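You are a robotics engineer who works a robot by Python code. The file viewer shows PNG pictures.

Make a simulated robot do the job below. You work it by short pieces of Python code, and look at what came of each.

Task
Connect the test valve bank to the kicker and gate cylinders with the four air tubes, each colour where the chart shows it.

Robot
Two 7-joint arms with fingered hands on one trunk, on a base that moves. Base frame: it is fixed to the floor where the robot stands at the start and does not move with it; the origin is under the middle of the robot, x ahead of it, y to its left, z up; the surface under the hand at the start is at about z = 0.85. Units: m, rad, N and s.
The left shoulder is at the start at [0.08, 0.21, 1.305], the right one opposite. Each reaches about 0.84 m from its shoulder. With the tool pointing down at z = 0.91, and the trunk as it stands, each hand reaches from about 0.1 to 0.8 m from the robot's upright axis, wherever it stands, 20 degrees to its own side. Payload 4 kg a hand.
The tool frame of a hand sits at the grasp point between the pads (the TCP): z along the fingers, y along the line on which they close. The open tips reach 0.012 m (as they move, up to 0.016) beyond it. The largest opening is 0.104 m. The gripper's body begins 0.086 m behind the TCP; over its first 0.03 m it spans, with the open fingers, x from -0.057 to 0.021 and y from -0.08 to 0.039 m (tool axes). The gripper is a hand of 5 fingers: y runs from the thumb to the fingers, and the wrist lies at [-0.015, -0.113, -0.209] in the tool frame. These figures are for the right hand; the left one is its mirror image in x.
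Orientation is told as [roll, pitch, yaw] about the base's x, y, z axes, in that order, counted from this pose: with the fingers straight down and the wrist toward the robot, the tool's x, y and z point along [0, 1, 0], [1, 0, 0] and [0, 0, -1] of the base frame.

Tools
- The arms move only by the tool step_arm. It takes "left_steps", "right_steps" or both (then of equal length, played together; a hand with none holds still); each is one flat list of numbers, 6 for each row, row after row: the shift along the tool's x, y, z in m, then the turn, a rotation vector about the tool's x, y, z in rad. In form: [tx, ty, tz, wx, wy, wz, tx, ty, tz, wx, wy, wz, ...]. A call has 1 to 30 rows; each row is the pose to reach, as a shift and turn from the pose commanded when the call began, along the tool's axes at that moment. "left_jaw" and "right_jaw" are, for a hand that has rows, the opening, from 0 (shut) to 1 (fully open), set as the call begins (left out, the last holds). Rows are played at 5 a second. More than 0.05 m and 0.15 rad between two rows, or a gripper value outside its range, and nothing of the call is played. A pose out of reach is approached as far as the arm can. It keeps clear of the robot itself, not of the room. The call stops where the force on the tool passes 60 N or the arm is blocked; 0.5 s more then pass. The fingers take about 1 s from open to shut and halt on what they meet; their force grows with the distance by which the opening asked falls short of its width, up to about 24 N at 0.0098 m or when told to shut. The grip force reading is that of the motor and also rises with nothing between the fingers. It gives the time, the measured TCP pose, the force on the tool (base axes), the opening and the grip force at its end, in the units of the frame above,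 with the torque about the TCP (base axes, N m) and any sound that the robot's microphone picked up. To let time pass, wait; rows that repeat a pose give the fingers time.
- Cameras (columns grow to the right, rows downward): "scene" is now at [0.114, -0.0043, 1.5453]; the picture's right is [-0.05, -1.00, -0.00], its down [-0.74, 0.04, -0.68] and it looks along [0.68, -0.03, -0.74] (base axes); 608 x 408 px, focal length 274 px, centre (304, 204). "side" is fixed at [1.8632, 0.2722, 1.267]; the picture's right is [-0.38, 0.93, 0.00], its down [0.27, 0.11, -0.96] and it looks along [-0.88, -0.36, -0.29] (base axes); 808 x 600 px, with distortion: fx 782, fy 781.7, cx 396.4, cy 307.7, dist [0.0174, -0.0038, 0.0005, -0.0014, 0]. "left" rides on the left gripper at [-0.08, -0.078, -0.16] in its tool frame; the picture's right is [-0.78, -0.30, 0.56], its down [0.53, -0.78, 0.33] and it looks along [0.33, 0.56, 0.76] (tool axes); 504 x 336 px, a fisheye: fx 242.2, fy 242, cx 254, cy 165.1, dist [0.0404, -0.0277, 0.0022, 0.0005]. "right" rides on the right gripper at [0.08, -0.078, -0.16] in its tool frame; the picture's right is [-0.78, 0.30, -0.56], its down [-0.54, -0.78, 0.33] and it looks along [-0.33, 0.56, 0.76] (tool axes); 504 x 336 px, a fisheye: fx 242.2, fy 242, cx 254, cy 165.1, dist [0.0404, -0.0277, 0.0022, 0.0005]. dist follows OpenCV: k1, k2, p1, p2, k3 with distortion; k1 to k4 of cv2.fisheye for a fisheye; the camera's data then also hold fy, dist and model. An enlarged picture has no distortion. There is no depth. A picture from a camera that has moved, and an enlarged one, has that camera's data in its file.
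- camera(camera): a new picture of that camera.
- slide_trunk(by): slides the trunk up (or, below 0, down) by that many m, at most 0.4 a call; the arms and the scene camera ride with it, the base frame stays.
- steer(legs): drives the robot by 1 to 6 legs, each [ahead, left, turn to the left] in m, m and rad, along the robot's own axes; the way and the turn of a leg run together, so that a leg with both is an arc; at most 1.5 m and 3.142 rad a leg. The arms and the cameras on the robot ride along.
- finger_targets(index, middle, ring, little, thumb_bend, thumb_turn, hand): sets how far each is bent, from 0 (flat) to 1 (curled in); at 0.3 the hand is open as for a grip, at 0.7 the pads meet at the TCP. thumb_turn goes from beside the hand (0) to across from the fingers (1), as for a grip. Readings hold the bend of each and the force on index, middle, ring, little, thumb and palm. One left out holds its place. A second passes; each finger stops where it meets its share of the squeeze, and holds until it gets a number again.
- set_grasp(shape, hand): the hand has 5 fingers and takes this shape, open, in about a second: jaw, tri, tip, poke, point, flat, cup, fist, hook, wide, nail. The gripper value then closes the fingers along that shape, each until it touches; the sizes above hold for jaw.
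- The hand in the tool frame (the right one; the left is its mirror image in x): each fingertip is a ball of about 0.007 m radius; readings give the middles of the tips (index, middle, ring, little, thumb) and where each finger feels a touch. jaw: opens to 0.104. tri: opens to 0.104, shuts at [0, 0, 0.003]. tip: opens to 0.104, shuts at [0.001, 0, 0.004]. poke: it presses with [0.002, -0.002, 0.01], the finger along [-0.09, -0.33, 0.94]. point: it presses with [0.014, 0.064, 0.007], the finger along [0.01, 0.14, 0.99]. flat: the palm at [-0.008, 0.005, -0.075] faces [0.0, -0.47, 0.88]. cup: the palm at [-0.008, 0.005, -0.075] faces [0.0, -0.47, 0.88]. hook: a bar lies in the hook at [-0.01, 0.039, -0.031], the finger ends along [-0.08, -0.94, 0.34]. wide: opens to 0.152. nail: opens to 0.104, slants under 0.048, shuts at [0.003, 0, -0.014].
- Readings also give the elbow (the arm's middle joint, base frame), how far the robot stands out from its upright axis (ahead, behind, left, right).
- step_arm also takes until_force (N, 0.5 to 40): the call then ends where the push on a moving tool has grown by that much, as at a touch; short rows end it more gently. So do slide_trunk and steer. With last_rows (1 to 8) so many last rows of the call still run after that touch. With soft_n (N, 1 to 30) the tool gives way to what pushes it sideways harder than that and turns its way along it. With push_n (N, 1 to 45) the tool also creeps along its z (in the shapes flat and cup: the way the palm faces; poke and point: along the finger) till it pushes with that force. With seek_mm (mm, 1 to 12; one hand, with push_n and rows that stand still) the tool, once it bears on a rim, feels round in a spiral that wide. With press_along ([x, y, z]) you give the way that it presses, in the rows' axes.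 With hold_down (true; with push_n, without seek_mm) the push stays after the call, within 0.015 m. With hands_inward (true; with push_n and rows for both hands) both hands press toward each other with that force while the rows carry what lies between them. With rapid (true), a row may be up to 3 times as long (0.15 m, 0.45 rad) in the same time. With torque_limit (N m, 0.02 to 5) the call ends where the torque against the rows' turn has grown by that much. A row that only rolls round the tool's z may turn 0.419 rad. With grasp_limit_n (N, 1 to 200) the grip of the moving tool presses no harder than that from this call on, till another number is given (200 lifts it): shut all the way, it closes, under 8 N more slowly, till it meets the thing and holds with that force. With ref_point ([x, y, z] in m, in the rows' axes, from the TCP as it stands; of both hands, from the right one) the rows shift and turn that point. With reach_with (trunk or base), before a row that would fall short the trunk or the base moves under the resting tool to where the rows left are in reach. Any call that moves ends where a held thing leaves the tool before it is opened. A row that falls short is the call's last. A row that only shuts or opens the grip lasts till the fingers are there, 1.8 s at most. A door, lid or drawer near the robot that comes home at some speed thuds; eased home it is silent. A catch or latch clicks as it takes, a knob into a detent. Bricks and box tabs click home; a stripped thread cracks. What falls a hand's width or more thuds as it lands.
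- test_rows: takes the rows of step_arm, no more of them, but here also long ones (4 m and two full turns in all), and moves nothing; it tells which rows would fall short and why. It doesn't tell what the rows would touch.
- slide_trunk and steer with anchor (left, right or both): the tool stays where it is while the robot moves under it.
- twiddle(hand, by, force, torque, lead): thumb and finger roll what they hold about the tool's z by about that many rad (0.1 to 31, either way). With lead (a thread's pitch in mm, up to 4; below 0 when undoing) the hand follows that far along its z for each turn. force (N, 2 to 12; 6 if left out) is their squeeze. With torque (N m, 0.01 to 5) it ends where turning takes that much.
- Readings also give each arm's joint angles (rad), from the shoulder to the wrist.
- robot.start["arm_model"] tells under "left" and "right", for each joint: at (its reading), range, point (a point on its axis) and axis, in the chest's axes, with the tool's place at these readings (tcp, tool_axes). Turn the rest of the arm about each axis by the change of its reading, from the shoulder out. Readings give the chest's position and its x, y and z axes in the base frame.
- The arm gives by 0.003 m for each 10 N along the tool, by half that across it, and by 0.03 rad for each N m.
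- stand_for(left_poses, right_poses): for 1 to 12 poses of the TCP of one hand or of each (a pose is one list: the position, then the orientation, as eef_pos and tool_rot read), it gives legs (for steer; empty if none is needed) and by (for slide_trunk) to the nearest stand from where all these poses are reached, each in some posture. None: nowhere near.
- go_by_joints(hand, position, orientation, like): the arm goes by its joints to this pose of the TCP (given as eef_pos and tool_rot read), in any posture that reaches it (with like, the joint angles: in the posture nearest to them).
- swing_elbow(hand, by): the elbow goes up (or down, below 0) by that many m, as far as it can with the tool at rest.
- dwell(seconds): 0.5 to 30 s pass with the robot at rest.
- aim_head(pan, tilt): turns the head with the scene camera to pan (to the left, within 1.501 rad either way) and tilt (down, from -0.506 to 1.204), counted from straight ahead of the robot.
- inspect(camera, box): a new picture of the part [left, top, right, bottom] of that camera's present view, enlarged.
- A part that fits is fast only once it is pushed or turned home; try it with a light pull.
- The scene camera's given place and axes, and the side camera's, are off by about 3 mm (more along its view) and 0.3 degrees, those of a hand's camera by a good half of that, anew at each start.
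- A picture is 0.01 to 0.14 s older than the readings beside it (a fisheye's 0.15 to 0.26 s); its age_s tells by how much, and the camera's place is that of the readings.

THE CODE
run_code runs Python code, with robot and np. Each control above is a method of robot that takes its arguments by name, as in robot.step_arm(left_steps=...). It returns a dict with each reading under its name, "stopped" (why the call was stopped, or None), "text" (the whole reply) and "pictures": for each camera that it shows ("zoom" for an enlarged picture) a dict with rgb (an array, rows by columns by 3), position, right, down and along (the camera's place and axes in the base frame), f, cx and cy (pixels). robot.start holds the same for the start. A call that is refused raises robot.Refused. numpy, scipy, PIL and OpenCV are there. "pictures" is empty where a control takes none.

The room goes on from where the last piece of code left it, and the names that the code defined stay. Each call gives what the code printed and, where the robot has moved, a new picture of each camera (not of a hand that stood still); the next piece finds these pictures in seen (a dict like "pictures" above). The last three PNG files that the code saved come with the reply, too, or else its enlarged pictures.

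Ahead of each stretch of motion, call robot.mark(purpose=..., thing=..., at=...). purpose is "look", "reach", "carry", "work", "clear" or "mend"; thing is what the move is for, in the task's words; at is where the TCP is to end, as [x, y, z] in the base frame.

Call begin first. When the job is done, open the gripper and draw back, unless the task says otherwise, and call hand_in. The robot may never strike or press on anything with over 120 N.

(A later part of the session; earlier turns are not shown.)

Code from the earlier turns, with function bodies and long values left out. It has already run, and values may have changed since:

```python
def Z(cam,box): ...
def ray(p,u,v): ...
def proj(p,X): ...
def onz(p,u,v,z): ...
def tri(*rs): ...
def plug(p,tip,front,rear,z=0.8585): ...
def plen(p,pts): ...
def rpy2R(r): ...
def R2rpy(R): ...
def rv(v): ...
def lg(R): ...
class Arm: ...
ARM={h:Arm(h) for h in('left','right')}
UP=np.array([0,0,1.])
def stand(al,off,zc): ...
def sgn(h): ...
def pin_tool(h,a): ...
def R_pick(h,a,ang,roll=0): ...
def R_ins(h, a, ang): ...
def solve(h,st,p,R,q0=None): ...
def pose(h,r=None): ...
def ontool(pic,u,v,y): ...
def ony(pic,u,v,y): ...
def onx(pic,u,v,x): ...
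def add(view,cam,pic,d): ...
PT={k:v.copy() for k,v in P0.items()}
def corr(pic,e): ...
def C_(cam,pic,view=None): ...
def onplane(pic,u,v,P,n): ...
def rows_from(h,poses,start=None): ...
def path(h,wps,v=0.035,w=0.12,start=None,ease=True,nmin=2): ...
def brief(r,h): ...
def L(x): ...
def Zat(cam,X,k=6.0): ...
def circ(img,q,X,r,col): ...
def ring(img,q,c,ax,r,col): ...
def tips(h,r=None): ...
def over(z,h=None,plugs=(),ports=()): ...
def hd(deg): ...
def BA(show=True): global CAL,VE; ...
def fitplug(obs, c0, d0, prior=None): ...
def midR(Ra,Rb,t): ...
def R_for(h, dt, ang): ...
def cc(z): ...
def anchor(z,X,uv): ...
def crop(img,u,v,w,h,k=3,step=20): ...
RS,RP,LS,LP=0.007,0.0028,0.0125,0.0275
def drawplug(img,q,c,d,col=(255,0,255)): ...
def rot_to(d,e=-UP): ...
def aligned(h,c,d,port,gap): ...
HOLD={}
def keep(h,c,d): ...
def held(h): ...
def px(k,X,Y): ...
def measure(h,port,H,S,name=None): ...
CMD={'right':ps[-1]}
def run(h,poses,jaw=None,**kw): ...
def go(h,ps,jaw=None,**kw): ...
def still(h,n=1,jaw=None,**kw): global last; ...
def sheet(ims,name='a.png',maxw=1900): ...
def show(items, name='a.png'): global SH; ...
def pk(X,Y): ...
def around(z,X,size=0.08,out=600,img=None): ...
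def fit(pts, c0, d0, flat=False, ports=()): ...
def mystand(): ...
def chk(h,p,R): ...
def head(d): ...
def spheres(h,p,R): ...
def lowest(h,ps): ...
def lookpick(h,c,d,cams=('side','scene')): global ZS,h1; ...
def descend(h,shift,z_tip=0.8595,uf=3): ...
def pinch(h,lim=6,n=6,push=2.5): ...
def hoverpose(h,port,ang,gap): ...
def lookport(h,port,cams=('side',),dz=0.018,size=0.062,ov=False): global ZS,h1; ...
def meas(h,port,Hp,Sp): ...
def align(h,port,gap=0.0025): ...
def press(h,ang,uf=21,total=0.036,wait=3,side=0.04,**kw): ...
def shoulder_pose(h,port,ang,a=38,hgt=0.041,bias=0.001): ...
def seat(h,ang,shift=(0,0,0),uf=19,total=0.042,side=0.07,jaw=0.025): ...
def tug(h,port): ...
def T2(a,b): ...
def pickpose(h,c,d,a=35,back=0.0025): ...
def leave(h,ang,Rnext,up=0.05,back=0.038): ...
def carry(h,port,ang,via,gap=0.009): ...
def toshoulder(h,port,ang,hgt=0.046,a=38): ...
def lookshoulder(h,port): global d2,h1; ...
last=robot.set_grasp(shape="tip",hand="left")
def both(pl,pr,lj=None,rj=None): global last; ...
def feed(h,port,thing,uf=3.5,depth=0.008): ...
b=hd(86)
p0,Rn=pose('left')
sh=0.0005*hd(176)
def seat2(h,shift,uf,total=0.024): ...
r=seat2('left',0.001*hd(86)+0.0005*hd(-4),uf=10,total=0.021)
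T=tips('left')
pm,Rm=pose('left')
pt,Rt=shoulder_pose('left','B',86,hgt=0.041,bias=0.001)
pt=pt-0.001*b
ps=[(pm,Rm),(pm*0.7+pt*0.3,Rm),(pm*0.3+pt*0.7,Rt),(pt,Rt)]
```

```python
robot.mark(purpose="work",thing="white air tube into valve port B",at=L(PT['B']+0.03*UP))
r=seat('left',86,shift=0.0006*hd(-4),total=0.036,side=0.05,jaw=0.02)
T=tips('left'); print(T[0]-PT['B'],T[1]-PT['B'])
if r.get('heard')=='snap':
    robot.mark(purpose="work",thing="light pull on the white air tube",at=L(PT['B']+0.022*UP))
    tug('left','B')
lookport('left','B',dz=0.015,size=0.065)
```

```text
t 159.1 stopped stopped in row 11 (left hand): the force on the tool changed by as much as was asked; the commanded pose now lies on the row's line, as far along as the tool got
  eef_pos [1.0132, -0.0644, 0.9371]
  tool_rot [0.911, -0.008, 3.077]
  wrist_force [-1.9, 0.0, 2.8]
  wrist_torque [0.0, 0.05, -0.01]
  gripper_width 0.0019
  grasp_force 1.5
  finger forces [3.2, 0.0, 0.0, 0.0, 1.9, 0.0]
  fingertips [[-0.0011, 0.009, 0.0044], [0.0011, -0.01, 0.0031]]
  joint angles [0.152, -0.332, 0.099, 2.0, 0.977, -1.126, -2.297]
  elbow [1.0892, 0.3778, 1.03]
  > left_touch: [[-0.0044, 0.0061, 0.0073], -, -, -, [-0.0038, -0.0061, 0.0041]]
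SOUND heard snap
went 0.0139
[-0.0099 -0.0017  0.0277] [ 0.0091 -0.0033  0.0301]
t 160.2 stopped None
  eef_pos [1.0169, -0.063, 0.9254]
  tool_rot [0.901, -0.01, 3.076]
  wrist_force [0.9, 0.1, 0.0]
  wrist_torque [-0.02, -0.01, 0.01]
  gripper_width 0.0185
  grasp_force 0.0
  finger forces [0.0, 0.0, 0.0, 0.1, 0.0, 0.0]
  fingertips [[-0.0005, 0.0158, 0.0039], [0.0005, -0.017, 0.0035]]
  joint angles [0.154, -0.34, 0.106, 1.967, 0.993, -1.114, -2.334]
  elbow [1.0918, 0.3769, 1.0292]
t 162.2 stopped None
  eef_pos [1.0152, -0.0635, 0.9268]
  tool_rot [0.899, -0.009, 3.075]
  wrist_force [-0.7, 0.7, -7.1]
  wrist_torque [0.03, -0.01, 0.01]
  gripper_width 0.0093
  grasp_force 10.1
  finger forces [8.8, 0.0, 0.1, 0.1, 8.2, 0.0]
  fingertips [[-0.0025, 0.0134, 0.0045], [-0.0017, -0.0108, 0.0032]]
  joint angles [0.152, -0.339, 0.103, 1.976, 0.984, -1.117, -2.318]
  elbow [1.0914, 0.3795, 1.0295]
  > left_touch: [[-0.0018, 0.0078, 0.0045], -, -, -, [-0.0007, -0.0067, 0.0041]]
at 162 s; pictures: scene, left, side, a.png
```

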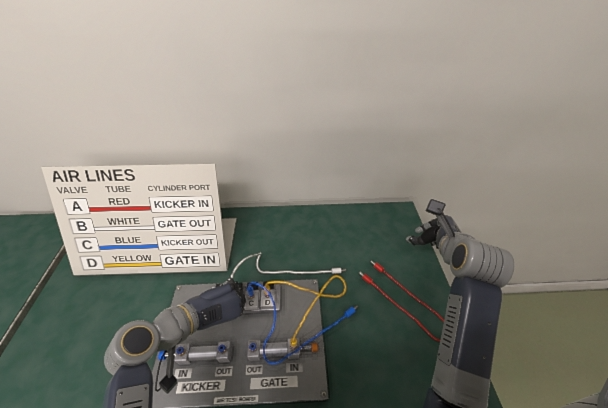

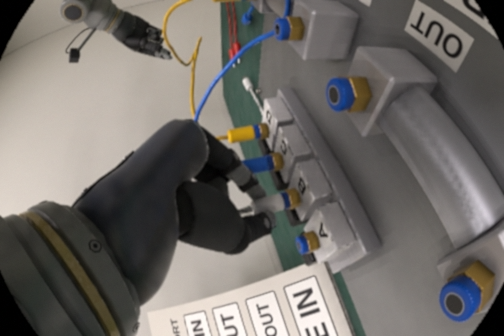

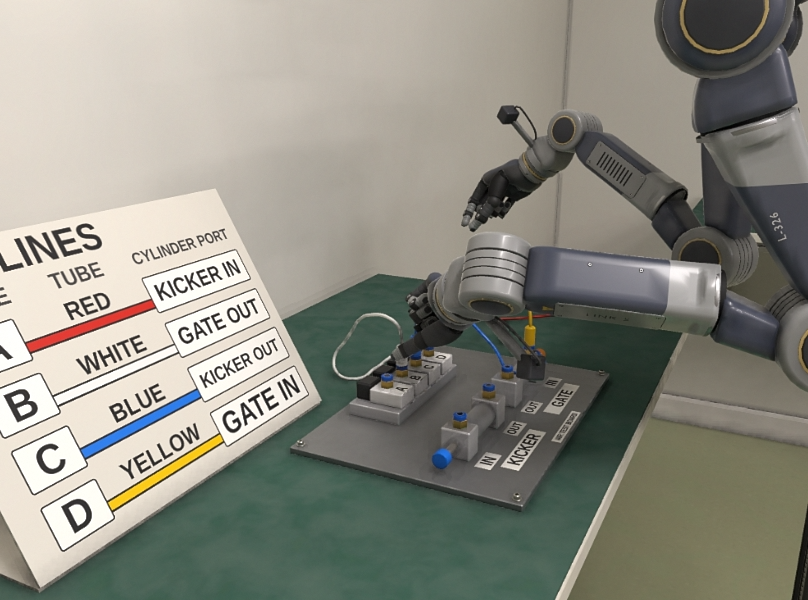

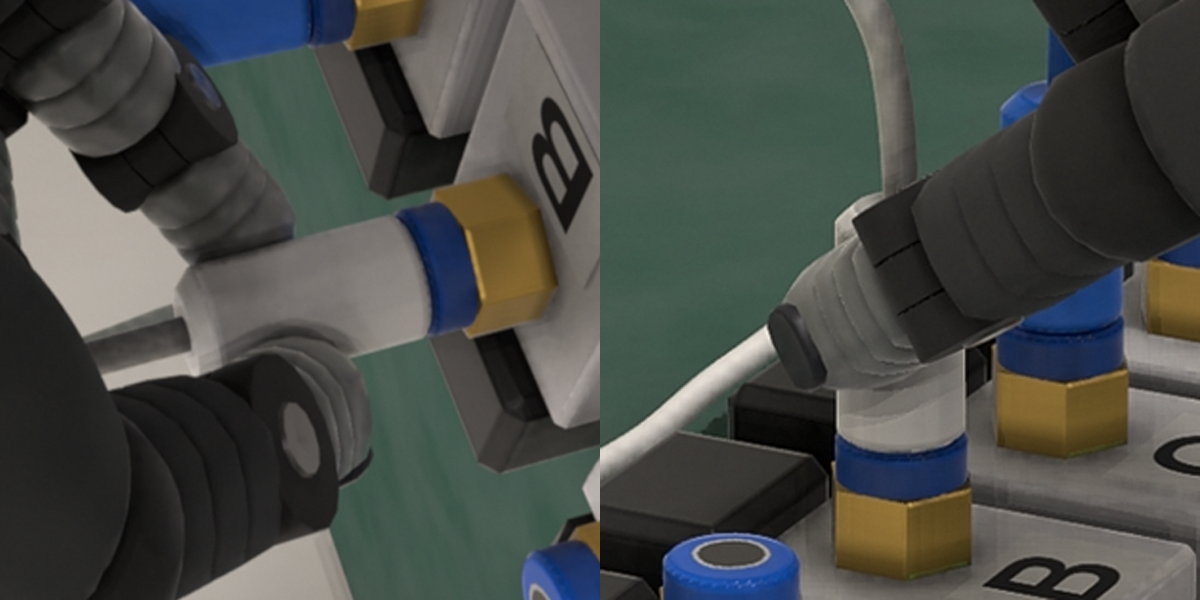

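```python
X=np.array([0.743,-0.123,0.857])
s2=Zat('scene',X); r2=Zat('right',X)
show([around(z,X,0.07) for z in(s2,r2)])
```

```text
at 162 s; pictures: a.png
```

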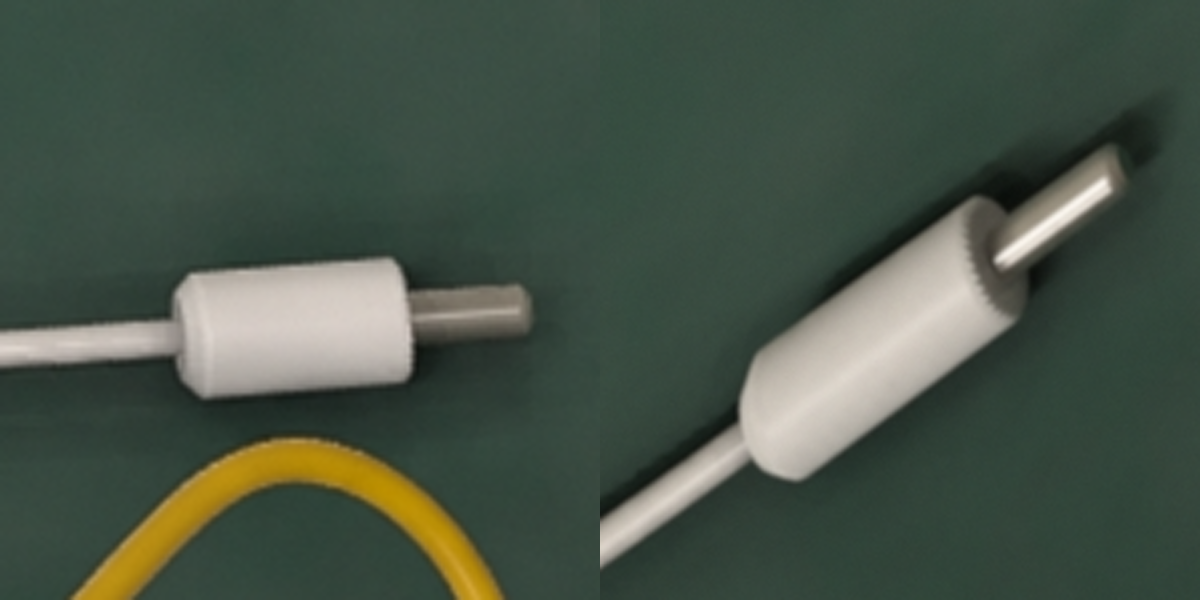

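```python
cw,dw=fit([(LP,528,309),(0,293,328),(-LS,180,339),(LP,1120,166),(0,884,338)],X,hd(175),flat=True)
pp,Rp=pickpose('left',cw,dw,a=36,back=0.001); Rc=CMD['left'][1]
p1=leave('left',86,Rp,up=0.08,back=0.04)
p2=path('left',[(np.array([0.92,-0.085,1.035]),midR(Rc,Rp,0.5)),(np.array([0.77,-0.15,0.985]),midR(Rc,Rp,0.95)),(pp+0.05*UP+[0,-0.008,0],Rp),(pp+0.025*UP,Rp)],start=p1[-1],w=0.135)
print(len(p1),len(p2)); lowest('left',p2)
t=robot.test_rows(left_steps=rows_from('left',(p1+p2)[:30],CMD['left']))['text']; print(t[:200])
if t.startswith('every row'):
    robot.mark(purpose="clear",thing="white air tube",at=L(p1[-1][0]))
    run('left',p1,jaw=0.2)
    robot.mark(purpose="reach",thing="white air tube, second end",at=L(pp))
    run('left',p2,jaw=0.24)
    lookpick('left',cw,dw,cams=('right','scene'))
```

```text
c [ 0.7454 -0.1206  0.8572] d [-0.9993  0.0372  0.0058] heading 177.9 pitch 0.3 res mm [-0.7 -0.6 -0.5 -0.3  0.2 -0.5  0.5  0.1  0.6  0.5]
7 19
lowest {'cam': [1.085, 0.161, 1.04], 'litpip': [0.814, -0.146, 0.886], 'ringpip': [0.796, -0.151, 0.887], 'side': [0.834, -0.124, 0.917], 'thumb': [0.785, -0.083, 0.923], 'wr': [0.846, -0.065, 0.95], 'wrist': [0.888, -0.013, 0.998]}
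every row is in reach
left fingertips at the last pose, as now bent (base frame): [[0.747, -0.134, 0.883], [0.792, -0.12, 0.928], [0.81, -0.118, 0.924], [0.822, -0.118, 0.921], [0.748, -0.11, 0.884]]
t 164.3 stopped None
  eef_pos [1.0183, -0.023, 1.011]
  tool_rot [0.776, -0.113, -3.073]
  wrist_force [-0.1, 0.0, 0.2]
  wrist_torque [0.01, -0.01, -0.01]
  gripper_width 0.0189
  grasp_force 0.0
  finger forces [0.1, 0.1, 0.0, 0.0, 0.0, 0.0]
  fingertips [[-0.0011, 0.0178, 0.0049], [0.0008, -0.0181, 0.003]]
  joint angles [0.187, -0.382, 0.127, 2.306, 0.911, -1.304, -1.892]
  elbow [1.087, 0.392, 1.0341]
t 169.1 stopped None
  eef_pos [0.7516, -0.1207, 0.8853]
  tool_rot [-0.619, 0.01, -1.609]
  wrist_force [-0.2, -0.5, -0.5]
  wrist_torque [0.02, 0.01, 0.01]
  gripper_width 0.0217
  grasp_force 0.0
  finger forces [0.0, 0.1, 0.0, 0.1, 0.0, 0.0]
  fingertips [[0.0, 0.0193, 0.0047], [0.0008, -0.0192, 0.0026]]
  joint angles [-0.372, 0.236, -0.255, 1.412, 0.051, -0.784, 0.888]
  elbow [1.0833, 0.2126, 1.0036]
[array([ 0.7481, -0.1398,  0.8813]), array([ 0.7515, -0.1015,  0.8829])]
at 169 s; pictures: scene, left, side, a.png
```

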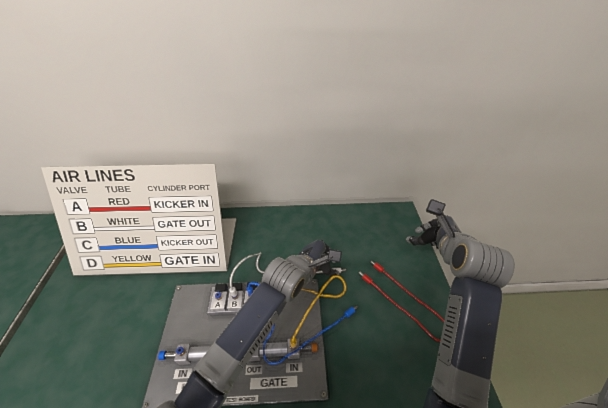

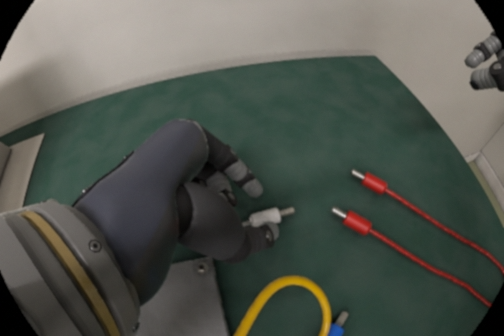

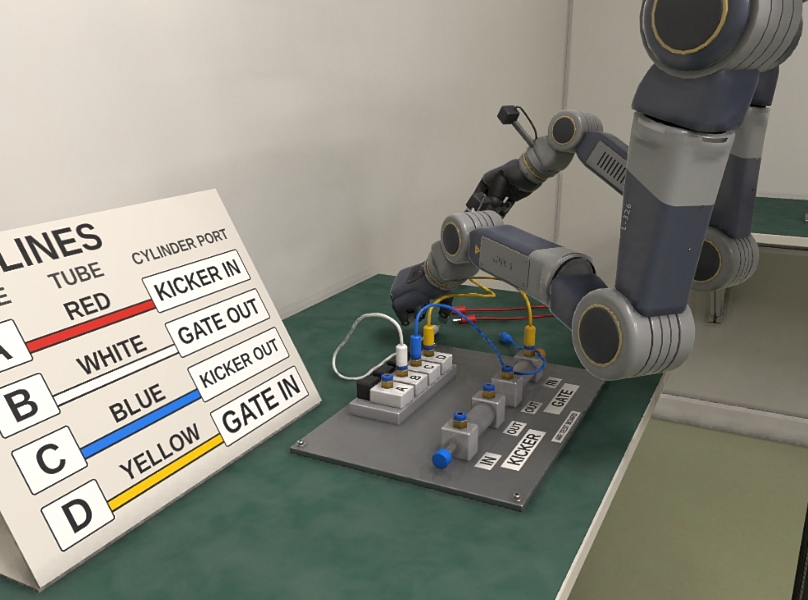

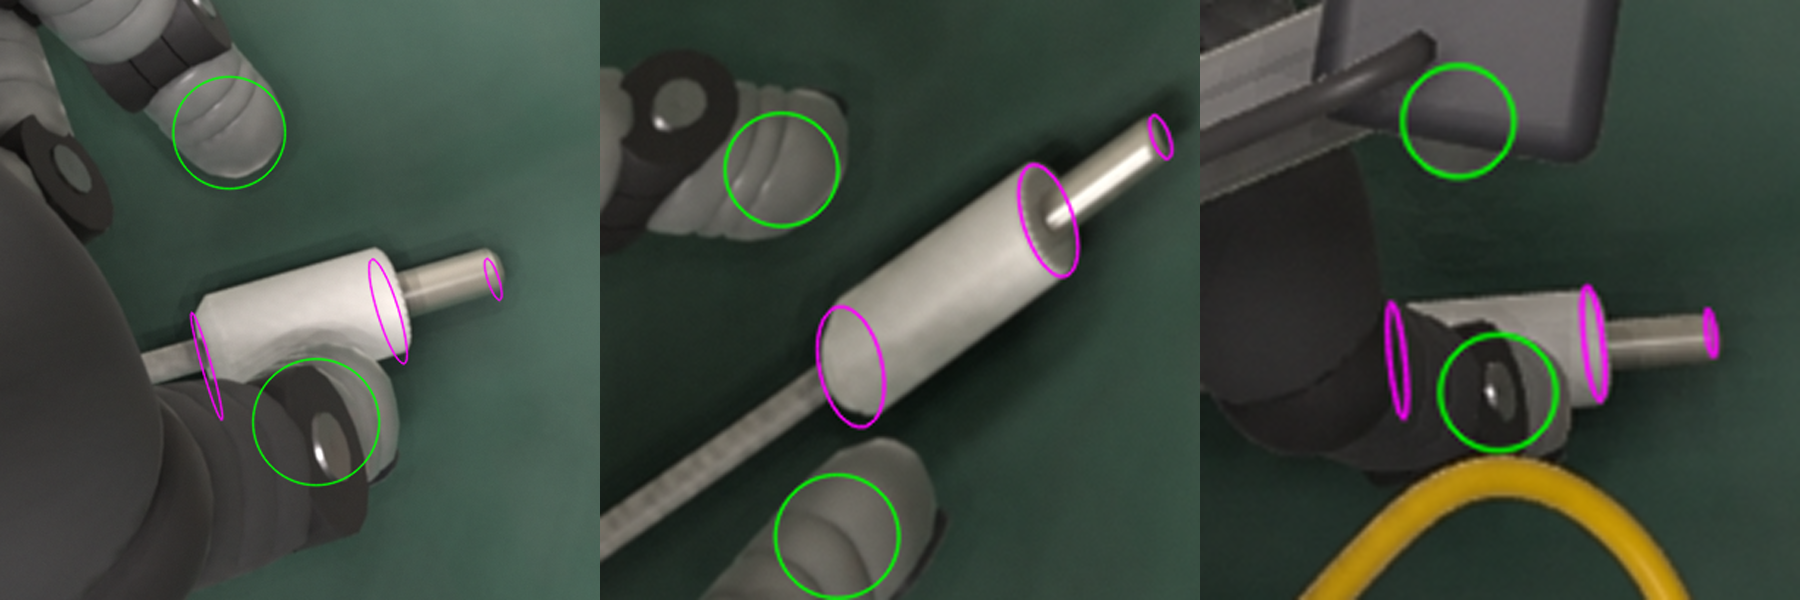

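```python
descend('left',0.0022*dw)
pinch('left',lim=5,n=4)
lookpick('left',cw,dw,cams=('right',))
```

```text
t 171.6 stopped stopped in row 10 (left hand): the force on the tool changed by as much as was asked; the commanded pose now lies on the row's line, as far along as the tool got
  eef_pos [0.7496, -0.1221, 0.8617]
  tool_rot [-0.619, 0.012, -1.609]
  wrist_force [0.0, 0.0, 0.7]
  wrist_torque [0.01, 0.03, -0.01]
  gripper_width 0.0256
  grasp_force 0.1
  finger forces [0.1, 0.0, 0.0, 0.1, 0.4, 0.0]
  fingertips [[-0.0001, 0.0187, 0.0026], [0.0008, -0.0192, 0.0026]]
  joint angles [-0.375, 0.234, -0.255, 1.337, 0.049, -0.709, 0.89]
  elbow [1.084, 0.2112, 1.0077]
  > left_touch: [-, -, -, -, [0.0049, -0.0218, 0.012]]
t 173.9 stopped None
  eef_pos [0.7495, -0.1224, 0.8618]
  tool_rot [-0.619, 0.01, -1.609]
  wrist_force [0.3, 1.0, 2.1]
  wrist_torque [0.0, 0.0, 0.02]
  gripper_width 0.0075
  grasp_force 5.2
  finger forces [5.2, 0.1, 0.0, 0.0, 7.3, 0.0]
  fingertips [[-0.0013, 0.0108, 0.0043], [0.0004, -0.0139, 0.0034]]
  joint angles [-0.375, 0.236, -0.255, 1.335, 0.049, -0.707, 0.89]
  elbow [1.084, 0.2112, 1.0077]
  > left_touch: [[0.0001, 0.0057, 0.0051], -, -, -, [0.0009, -0.0085, 0.0059]]
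[array([ 0.7455, -0.133 ,  0.8589]), array([ 0.7484, -0.1084,  0.8589])]
[array([ 0.7455, -0.133 ,  0.8589]), array([ 0.7484, -0.1084,  0.8589])]
at 174 s; pictures: scene, left, side, a.png
```

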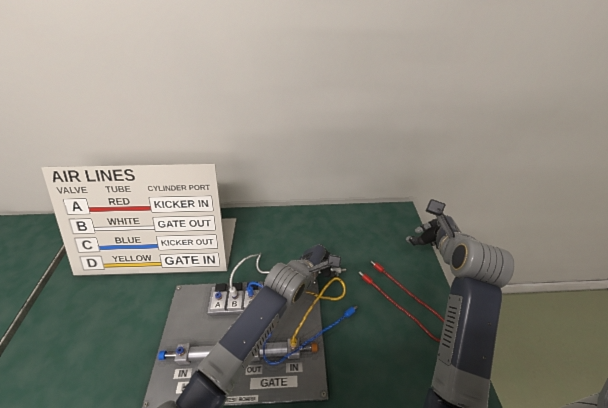

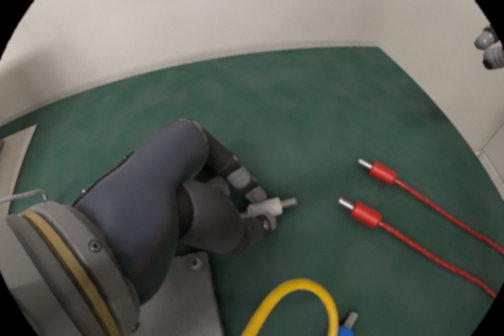

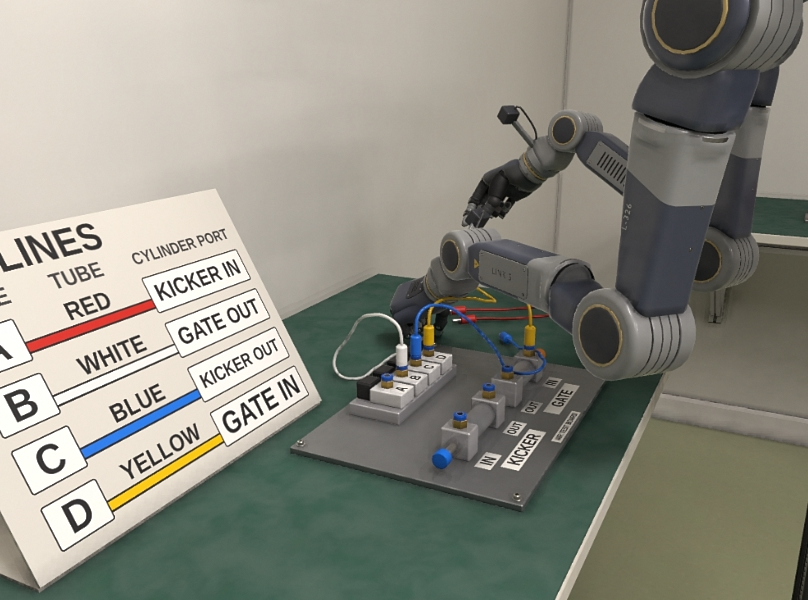

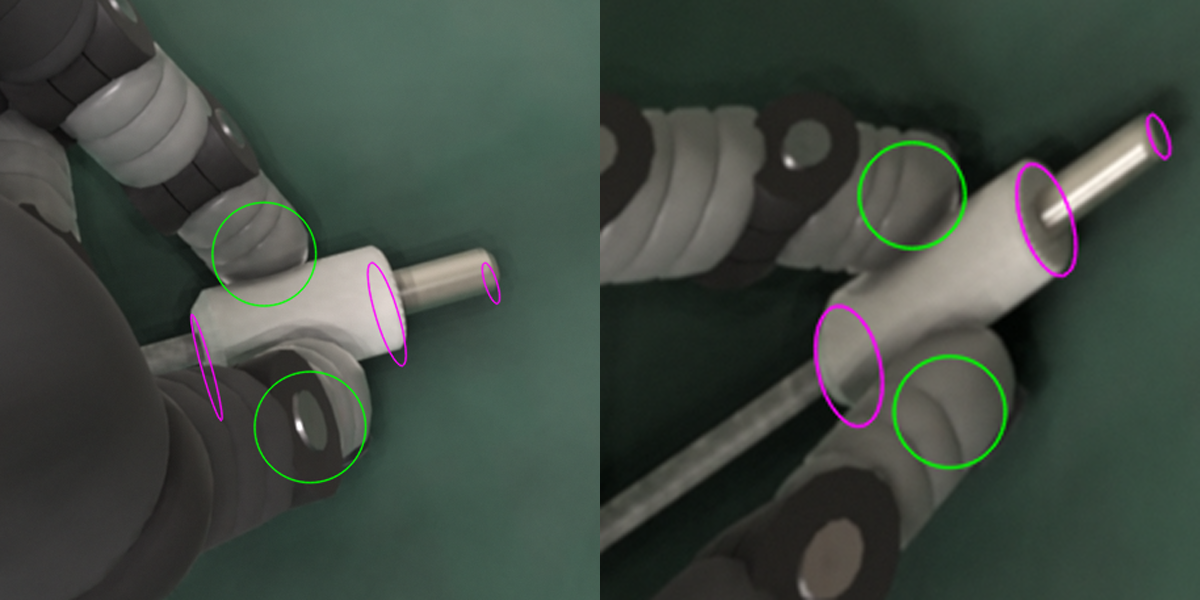

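```python
c,d=fit([(LP,492,272),(0,297,316),(LP,1155,135),(0,945,283)],cw,dw,flat=True); keep('left',c,d)
def sag(h,deg=5):
    ct,dt=HOLD[h]; HOLD[h]=(ct,rv(np.array([0,1.,0])*sgn(h)*np.radians(deg))@dt); print('expected a',np.degrees(np.arctan2(HOLD[h][1][2],sgn(h)*HOLD[h][1][0])).round(1))
sag('left')
ps=carry('left','GO',86,[([0.78,-0.15,0.97],0.15),([0.915,-0.12,1.045],0.52),([0.972,0.0,1.025],0.9)])
for p_,R_ in ps[-10::3]: chk('left',p_,R_)
robot.mark(purpose="carry",thing="white air tube, second end",at=L(ps[-1][0]))
if go('left',ps,jaw=0,grasp_limit_n=3.5): lookport('left','GO')
```

```text
c [ 0.7453 -0.1221  0.8577] d [-0.997   0.0757  0.0131] heading 175.7 pitch 0.7 res mm [-0.2  0.8 -0.4  1.6  0.1 -0.4 -0.1 -0.8]
in tool (array([-0.0011, -0.0001,  0.0058]), array([-0.8212, -0.0377,  0.5694])) 34.7
expected a 29.7
22
lowest {'cam': [1.07, 0.249, 0.925], 'litpip': [0.953, 0.08, 1.003], 'ringpip': [0.946, 0.079, 0.985], 'side': [0.979, 0.122, 1.006], 'thumb': [1.017, 0.12, 0.953], 'wr': [1.042, 0.173, 0.984], 'wrist': [1.101, 0.229, 1.009]}
 q [-0.02 -0.02 -0.12  2.16  0.42 -1.13 -0.86] err 0.0 margin 0.4 elbow [1.11 0.29 1.  ] wrist [1.05 0.05 1.19]
 q [-0.31 -0.41  0.21  2.33  0.66 -0.91 -1.41] err 0.0 margin 0.23 elbow [1.15 0.39 1.04] wrist [1.09 0.13 1.16]
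 q [-0.81 -0.96  0.24  2.35  0.39 -0.24 -1.3 ] err 0.0 margin 0.2 elbow [1.3  0.43 1.15] wrist [1.1  0.21 1.12]
 q [-0.82 -0.99  0.12  2.16 -0.1   0.01 -1.  ] err 0.0 margin 0.17 elbow [1.31 0.43 1.16] wrist [1.1  0.23 1.06]
t 179.4 stopped None
  eef_pos [0.9696, 0.0645, 0.945]
  tool_rot [1.048, -0.04, 3.076]
  wrist_force [-0.2, -0.2, -0.1]
  wrist_torque [0.02, 0.0, 0.01]
  gripper_width 0.0063
  grasp_force 3.6
  finger forces [3.6, 0.1, 0.1, 0.0, 3.4, 0.0]
  fingertips [[-0.0013, 0.0111, 0.0042], [0.0004, -0.0139, 0.0034]]
  joint angles [-0.185, -0.958, 0.028, 2.152, 1.482, -0.51, -2.869]
  elbow [1.1717, 0.5107, 1.1467]
  > left_touch: [[-0.0003, 0.0063, 0.0053], -, -, -, [-0.0001, -0.0071, 0.0042]]
at 180 s; pictures: scene, left, side, a.png
```

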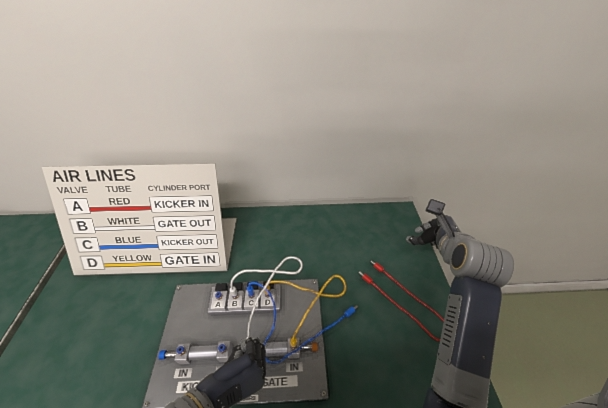

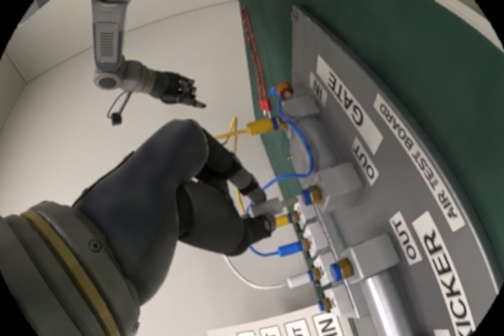

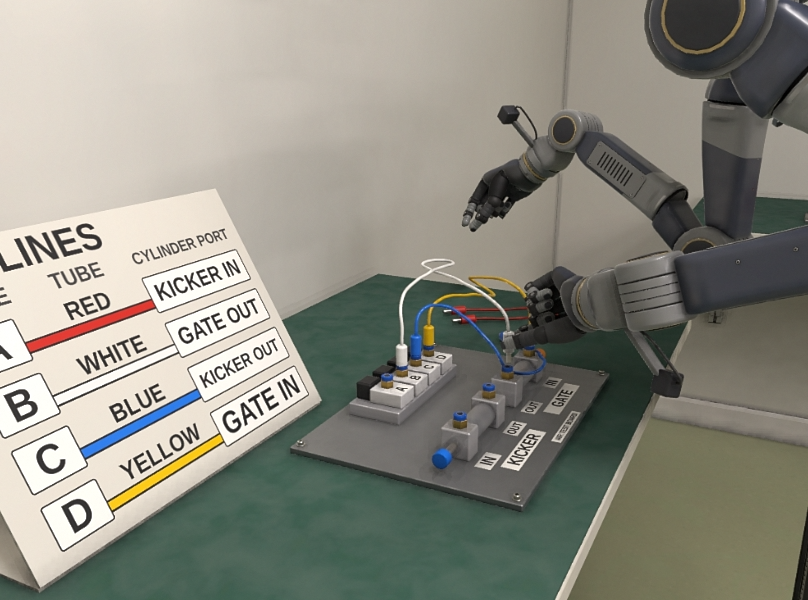

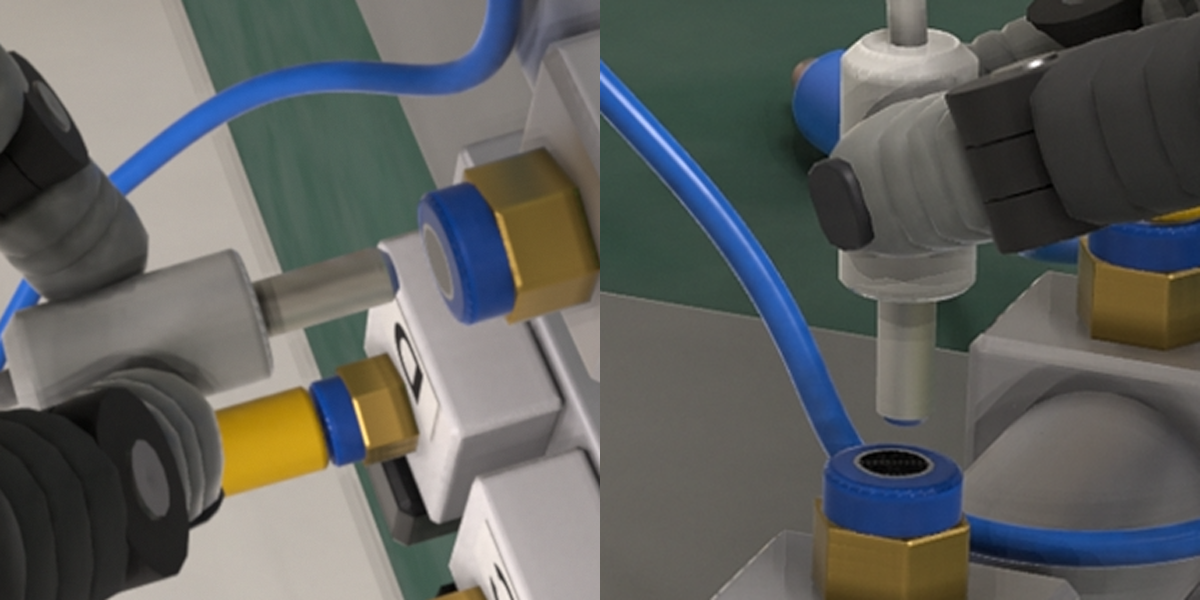

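```python
c,d=meas('left','GO',[(437,262),(393,273),(255,314),(8,388)],[(893,463),(905,417),(907,279),(908,41)])
pa,Ra=aligned('left',c,d,'GO',-0.008)
print(robot.test_rows(left_steps=rows_from('left',[(pa+0.01*UP,Ra),(pa,Ra)]))['text'][:200])
```

```text
anchor left [-20.6   6.4]
anchor side [-0.3 -0.7]
c [0.9713 0.0594 0.9391] d [ 0.0235  0.0469 -0.9986] heading 63.4 pitch -87.0 res mm [-0.5  0.3 -0.7  0.2  0.7 -0.4  0.2 -0.1  0.  -0.  -0.1  0.6]
tip-port mm [0.7 1.4 5.6] tilt 3.0
in tool (array([-0.0026, -0.0022,  0.0073]), array([-0.888 , -0.0603,  0.4559])) 27.2
left hand would fall short: row 2 (row 2: joint 7 at its end (1 is at the shoulder); short by 0.01 m and 0.017 rad; another posture of the arm reaches the last pose; with reach_with the robot looks fo
at 180 s; pictures: scene, side
```

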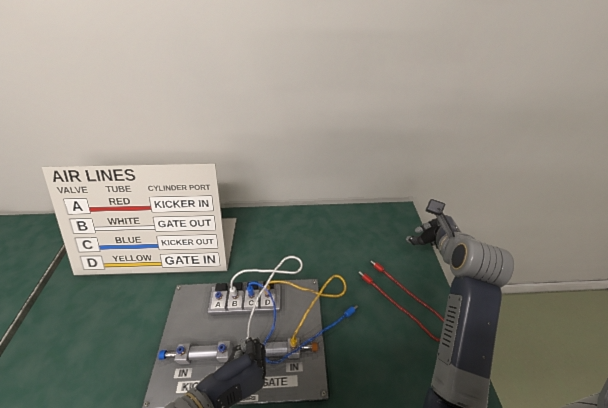

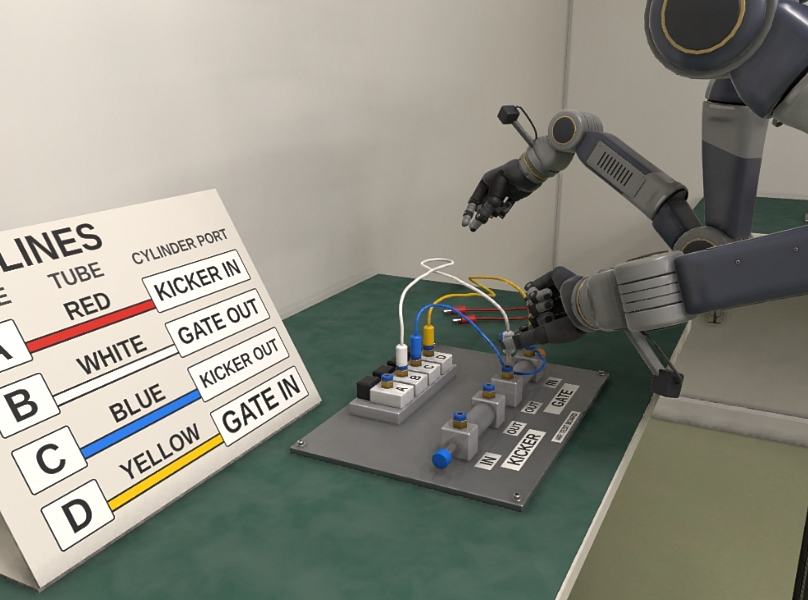

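```python
def yawed(h,port,gap,dang):
    c,d=held(h); pa,Ra=aligned(h,c,d,port,gap); Q=rv(UP*np.radians(dang)); return PT[port]+Q@(pa-PT[port]),Q@Ra
cs,Rcs=mystand()
for da in(-24,-16,-8,8,16,24,32):
    ps=path('left',[yawed('left','GO',0.003,da)],v=0.01,w=0.08,ease=False)+[yawed('left','GO',g,da) for g in(-0.004,-0.012)]
    q=np.array(last['left_joint angles'])
    for p_,R_ in ps: q,e,m,P=ARM['left'].ik(Rcs.T@(p_-cs),Rcs.T@R_,q,it=15,null=0)
    print(da,q.round(2),round(e,4),robot.test_rows(left_steps=rows_from('left',ps))['text'][:110].replace('\n',' '))
```

```text
-24 [-0.46 -0.76  0.42  1.97  1.65 -1.01 -2.94] 0.0 every row is in reach left fingertips at the last pose, as now bent (base frame): [[0.962, 0.067, 0.925], [0.9
-16 [-0.36 -0.82  0.29  2.01  1.65 -0.85 -2.97] 0.0 every row is in reach left fingertips at the last pose, as now bent (base frame): [[0.961, 0.065, 0.925], [0.9
-8 [-0.24 -0.87  0.15  2.04  1.64 -0.7  -3.  ] 0.0054 every row is in reach left fingertips at the last pose, as now bent (base frame): [[0.961, 0.063, 0.925], [0.9
8 [ 0.21 -0.99 -0.12  2.05  1.58 -0.61 -3.  ] 0.0647 left hand would fall short: row 2, 3, 4 (row 2: joint 7 at its end (1 is at the shoulder); short by 0.0 m and 
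16 [ 0.48 -1.09 -0.22  2.04  1.57 -0.65 -3.  ] 0.115 left hand would fall short: row 3 (row 3: joint 7 at its end (1 is at the shoulder); short by 0.002 m and 0.08
24 [ 0.73 -1.15 -0.26  2.02  1.59 -0.71 -3.  ] 0.1485 every row is in reach left fingertips at the last pose, as now bent (base frame): [[0.96, 0.056, 0.925], [0.95
32 [ 0.93 -1.15 -0.27  2.    1.62 -0.78 -3.  ] 0.1973 left hand would fall short: row 3 (row 3: joint 7 at its end (1 is at the shoulder); short by 0.001 m and 0.05
at 180 s; pictures: scene, side
```

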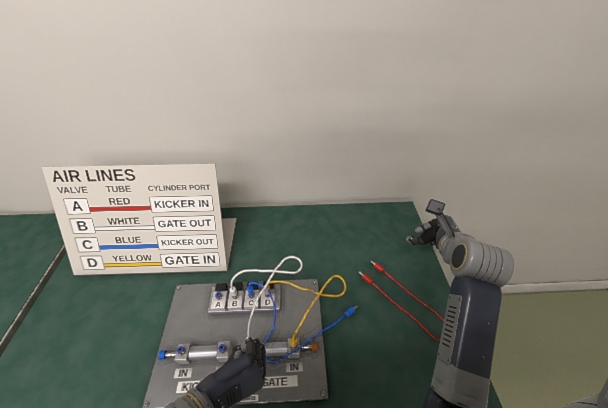

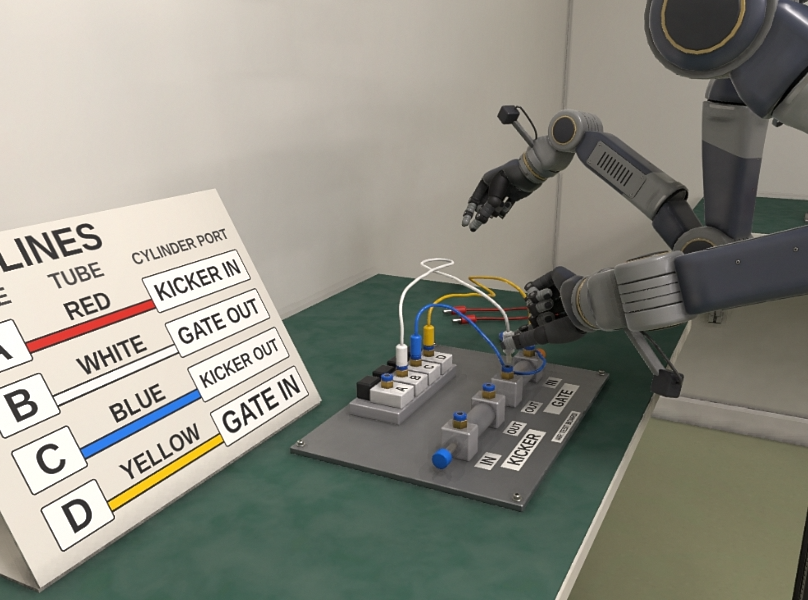

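```python
CMD['left']=pose('left')
ps=path('left',[yawed('left','GO',0.003,-13)],v=0.01,w=0.09,ease=False)
if go('left',ps): lookport('left','GO',dz=0.015,size=0.055)
```

```text
t 181.7 stopped None
  eef_pos [0.9725, 0.0645, 0.9421]
  tool_rot [1.102, -0.058, 2.842]
  wrist_force [-0.1, 0.0, 0.0]
  wrist_torque [-0.04, 0.02, -0.02]
  gripper_width 0.005
  grasp_force 3.2
  finger forces [3.2, 0.0, 0.0, 0.0, 3.2, 0.1]
  fingertips [[-0.0013, 0.0111, 0.0042], [-0.0007, -0.0134, 0.0029]]
  joint angles [-0.318, -0.876, 0.251, 2.075, 1.646, -0.794, -2.965]
  elbow [1.192, 0.4888, 1.1284]
  > left_touch: [[-0.0006, 0.0059, 0.0054], -, -, -, [-0.0008, -0.0072, 0.0048]]
at 182 s; pictures: scene, left, side, a.png
```

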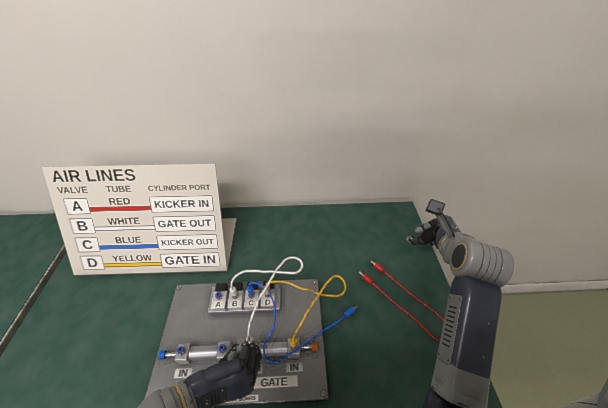

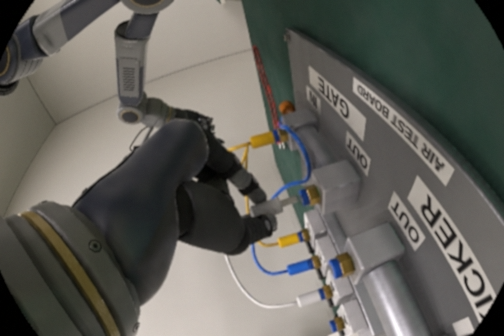

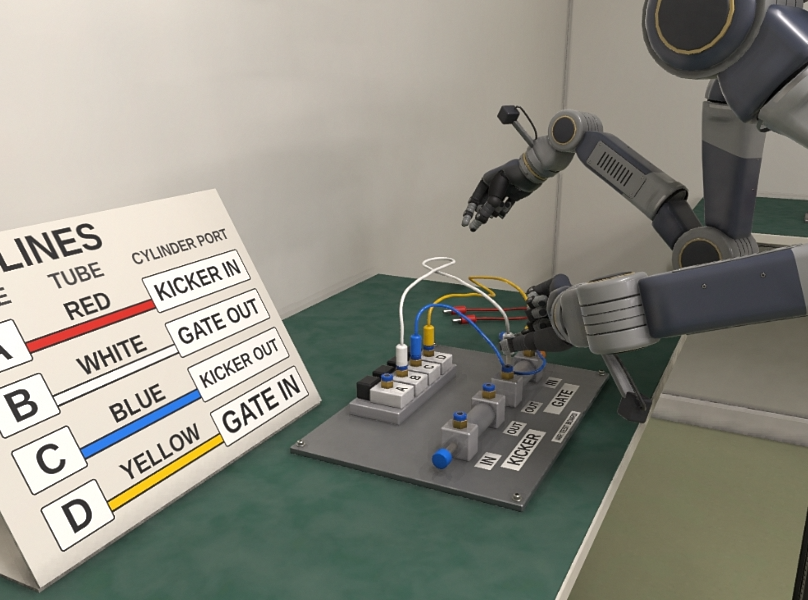

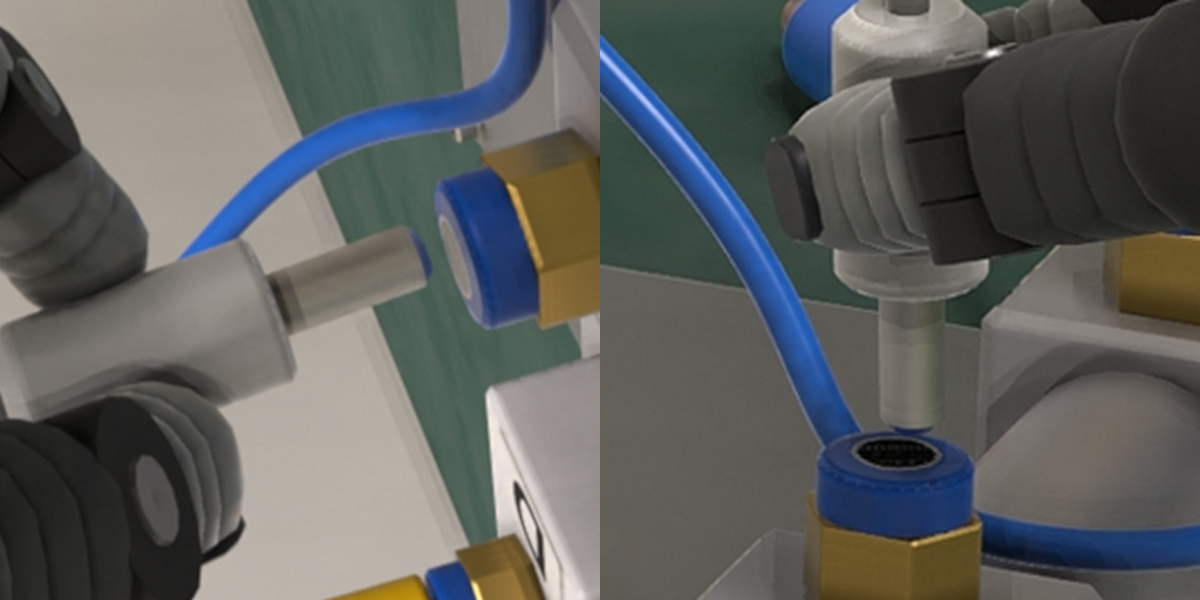

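```python
c,d=meas('left','GO',[(454,258),(424,254),(272,309),(0,396)],[(896,452),(912,423),(911,277),(908,8)])
pa,Ra=aligned('left',c,d,'GO',-0.008)
t=robot.test_rows(left_steps=rows_from('left',[(pa+0.01*UP,Ra),(pa,Ra)]))['text'][:150]; print(t)
if t.startswith('every') and np.linalg.norm((c+LP*d-PT['GO'])[:2])<0.0028:
    feed('left','GO','white air tube into gate OUT',depth=0.009); lookport('left','GO',dz=0.012,size=0.055)
```

```text
anchor left [-2.8  2.4]
anchor side [ 0.1 -0.8]
c [0.9714 0.0593 0.9363] d [-0.002   0.0516 -0.9987] heading 92.2 pitch -87.0 res mm [-0.1  0.3 -0.5 -0.   0.6 -0.1  0.1  0.2  0.  -0.5  0.1  0.3]
tip-port mm [0.1 1.5 2.8] tilt 3.0
in tool (array([-0.0028, -0.0008,  0.0073]), array([-0.9123, -0.0408,  0.4074])) 24.1
left hand would fall short: row 2 (row 2: joint 7 at its end (1 is at the shoulder); short by 0.009 m and 0.035 rad; another posture of the arm reache
at 182 s; pictures: scene, side
```

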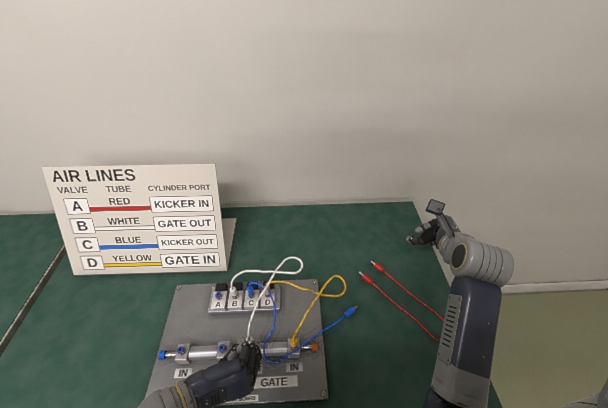

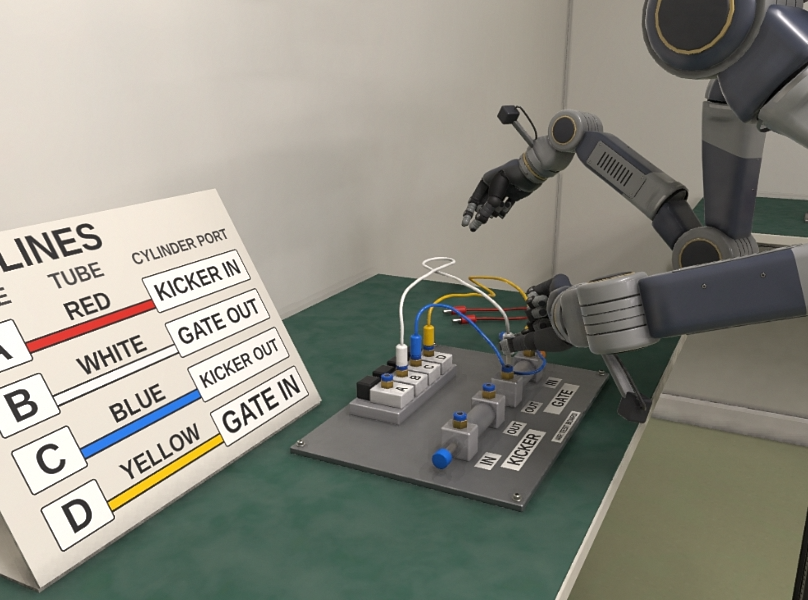

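```python
p0,Rn=pose('left'); CMD['left']=(p0,Rn)
pa=p0+PT['GO']-(c+LP*d)
ps=[(pa+g*UP,Rn) for g in(0.0018,0.0005,-0.002,-0.0043,-0.0066,-0.009)]
robot.mark(purpose="work",thing="white air tube into gate OUT",at=L(pa-0.005*UP))
if go('left',ps,until_force=3.5):
    print('depth',pa[2]-pose('left')[0][2]); lookport('left','GO',dz=0.012,size=0.055)
```

```text
t 183.7 stopped stopped in row 6 (left hand): the force on the tool changed by as much as was asked; the commanded pose now lies on the row's line, as far along as the tool got
  eef_pos [0.9729, 0.0642, 0.9333]
  tool_rot [1.099, -0.06, 2.845]
  wrist_force [-0.2, -1.0, -0.1]
  wrist_torque [-0.01, 0.01, 0.03]
  gripper_width 0.005
  grasp_force 3.2
  finger forces [3.2, 0.0, 0.0, 0.0, 3.3, 0.0]
  fingertips [[-0.0013, 0.0111, 0.0042], [-0.0007, -0.0134, 0.0029]]
  joint angles [-0.312, -0.859, 0.246, 2.046, 1.651, -0.798, -2.986]
  elbow [1.1908, 0.4812, 1.1242]
  > left_touch: [[-0.0013, 0.0049, 0.0052], -, -, -, [-0.0007, -0.0069, 0.0056]]
depth 0.005955447748323683
at 184 s; pictures: scene, left, side, a.png
```

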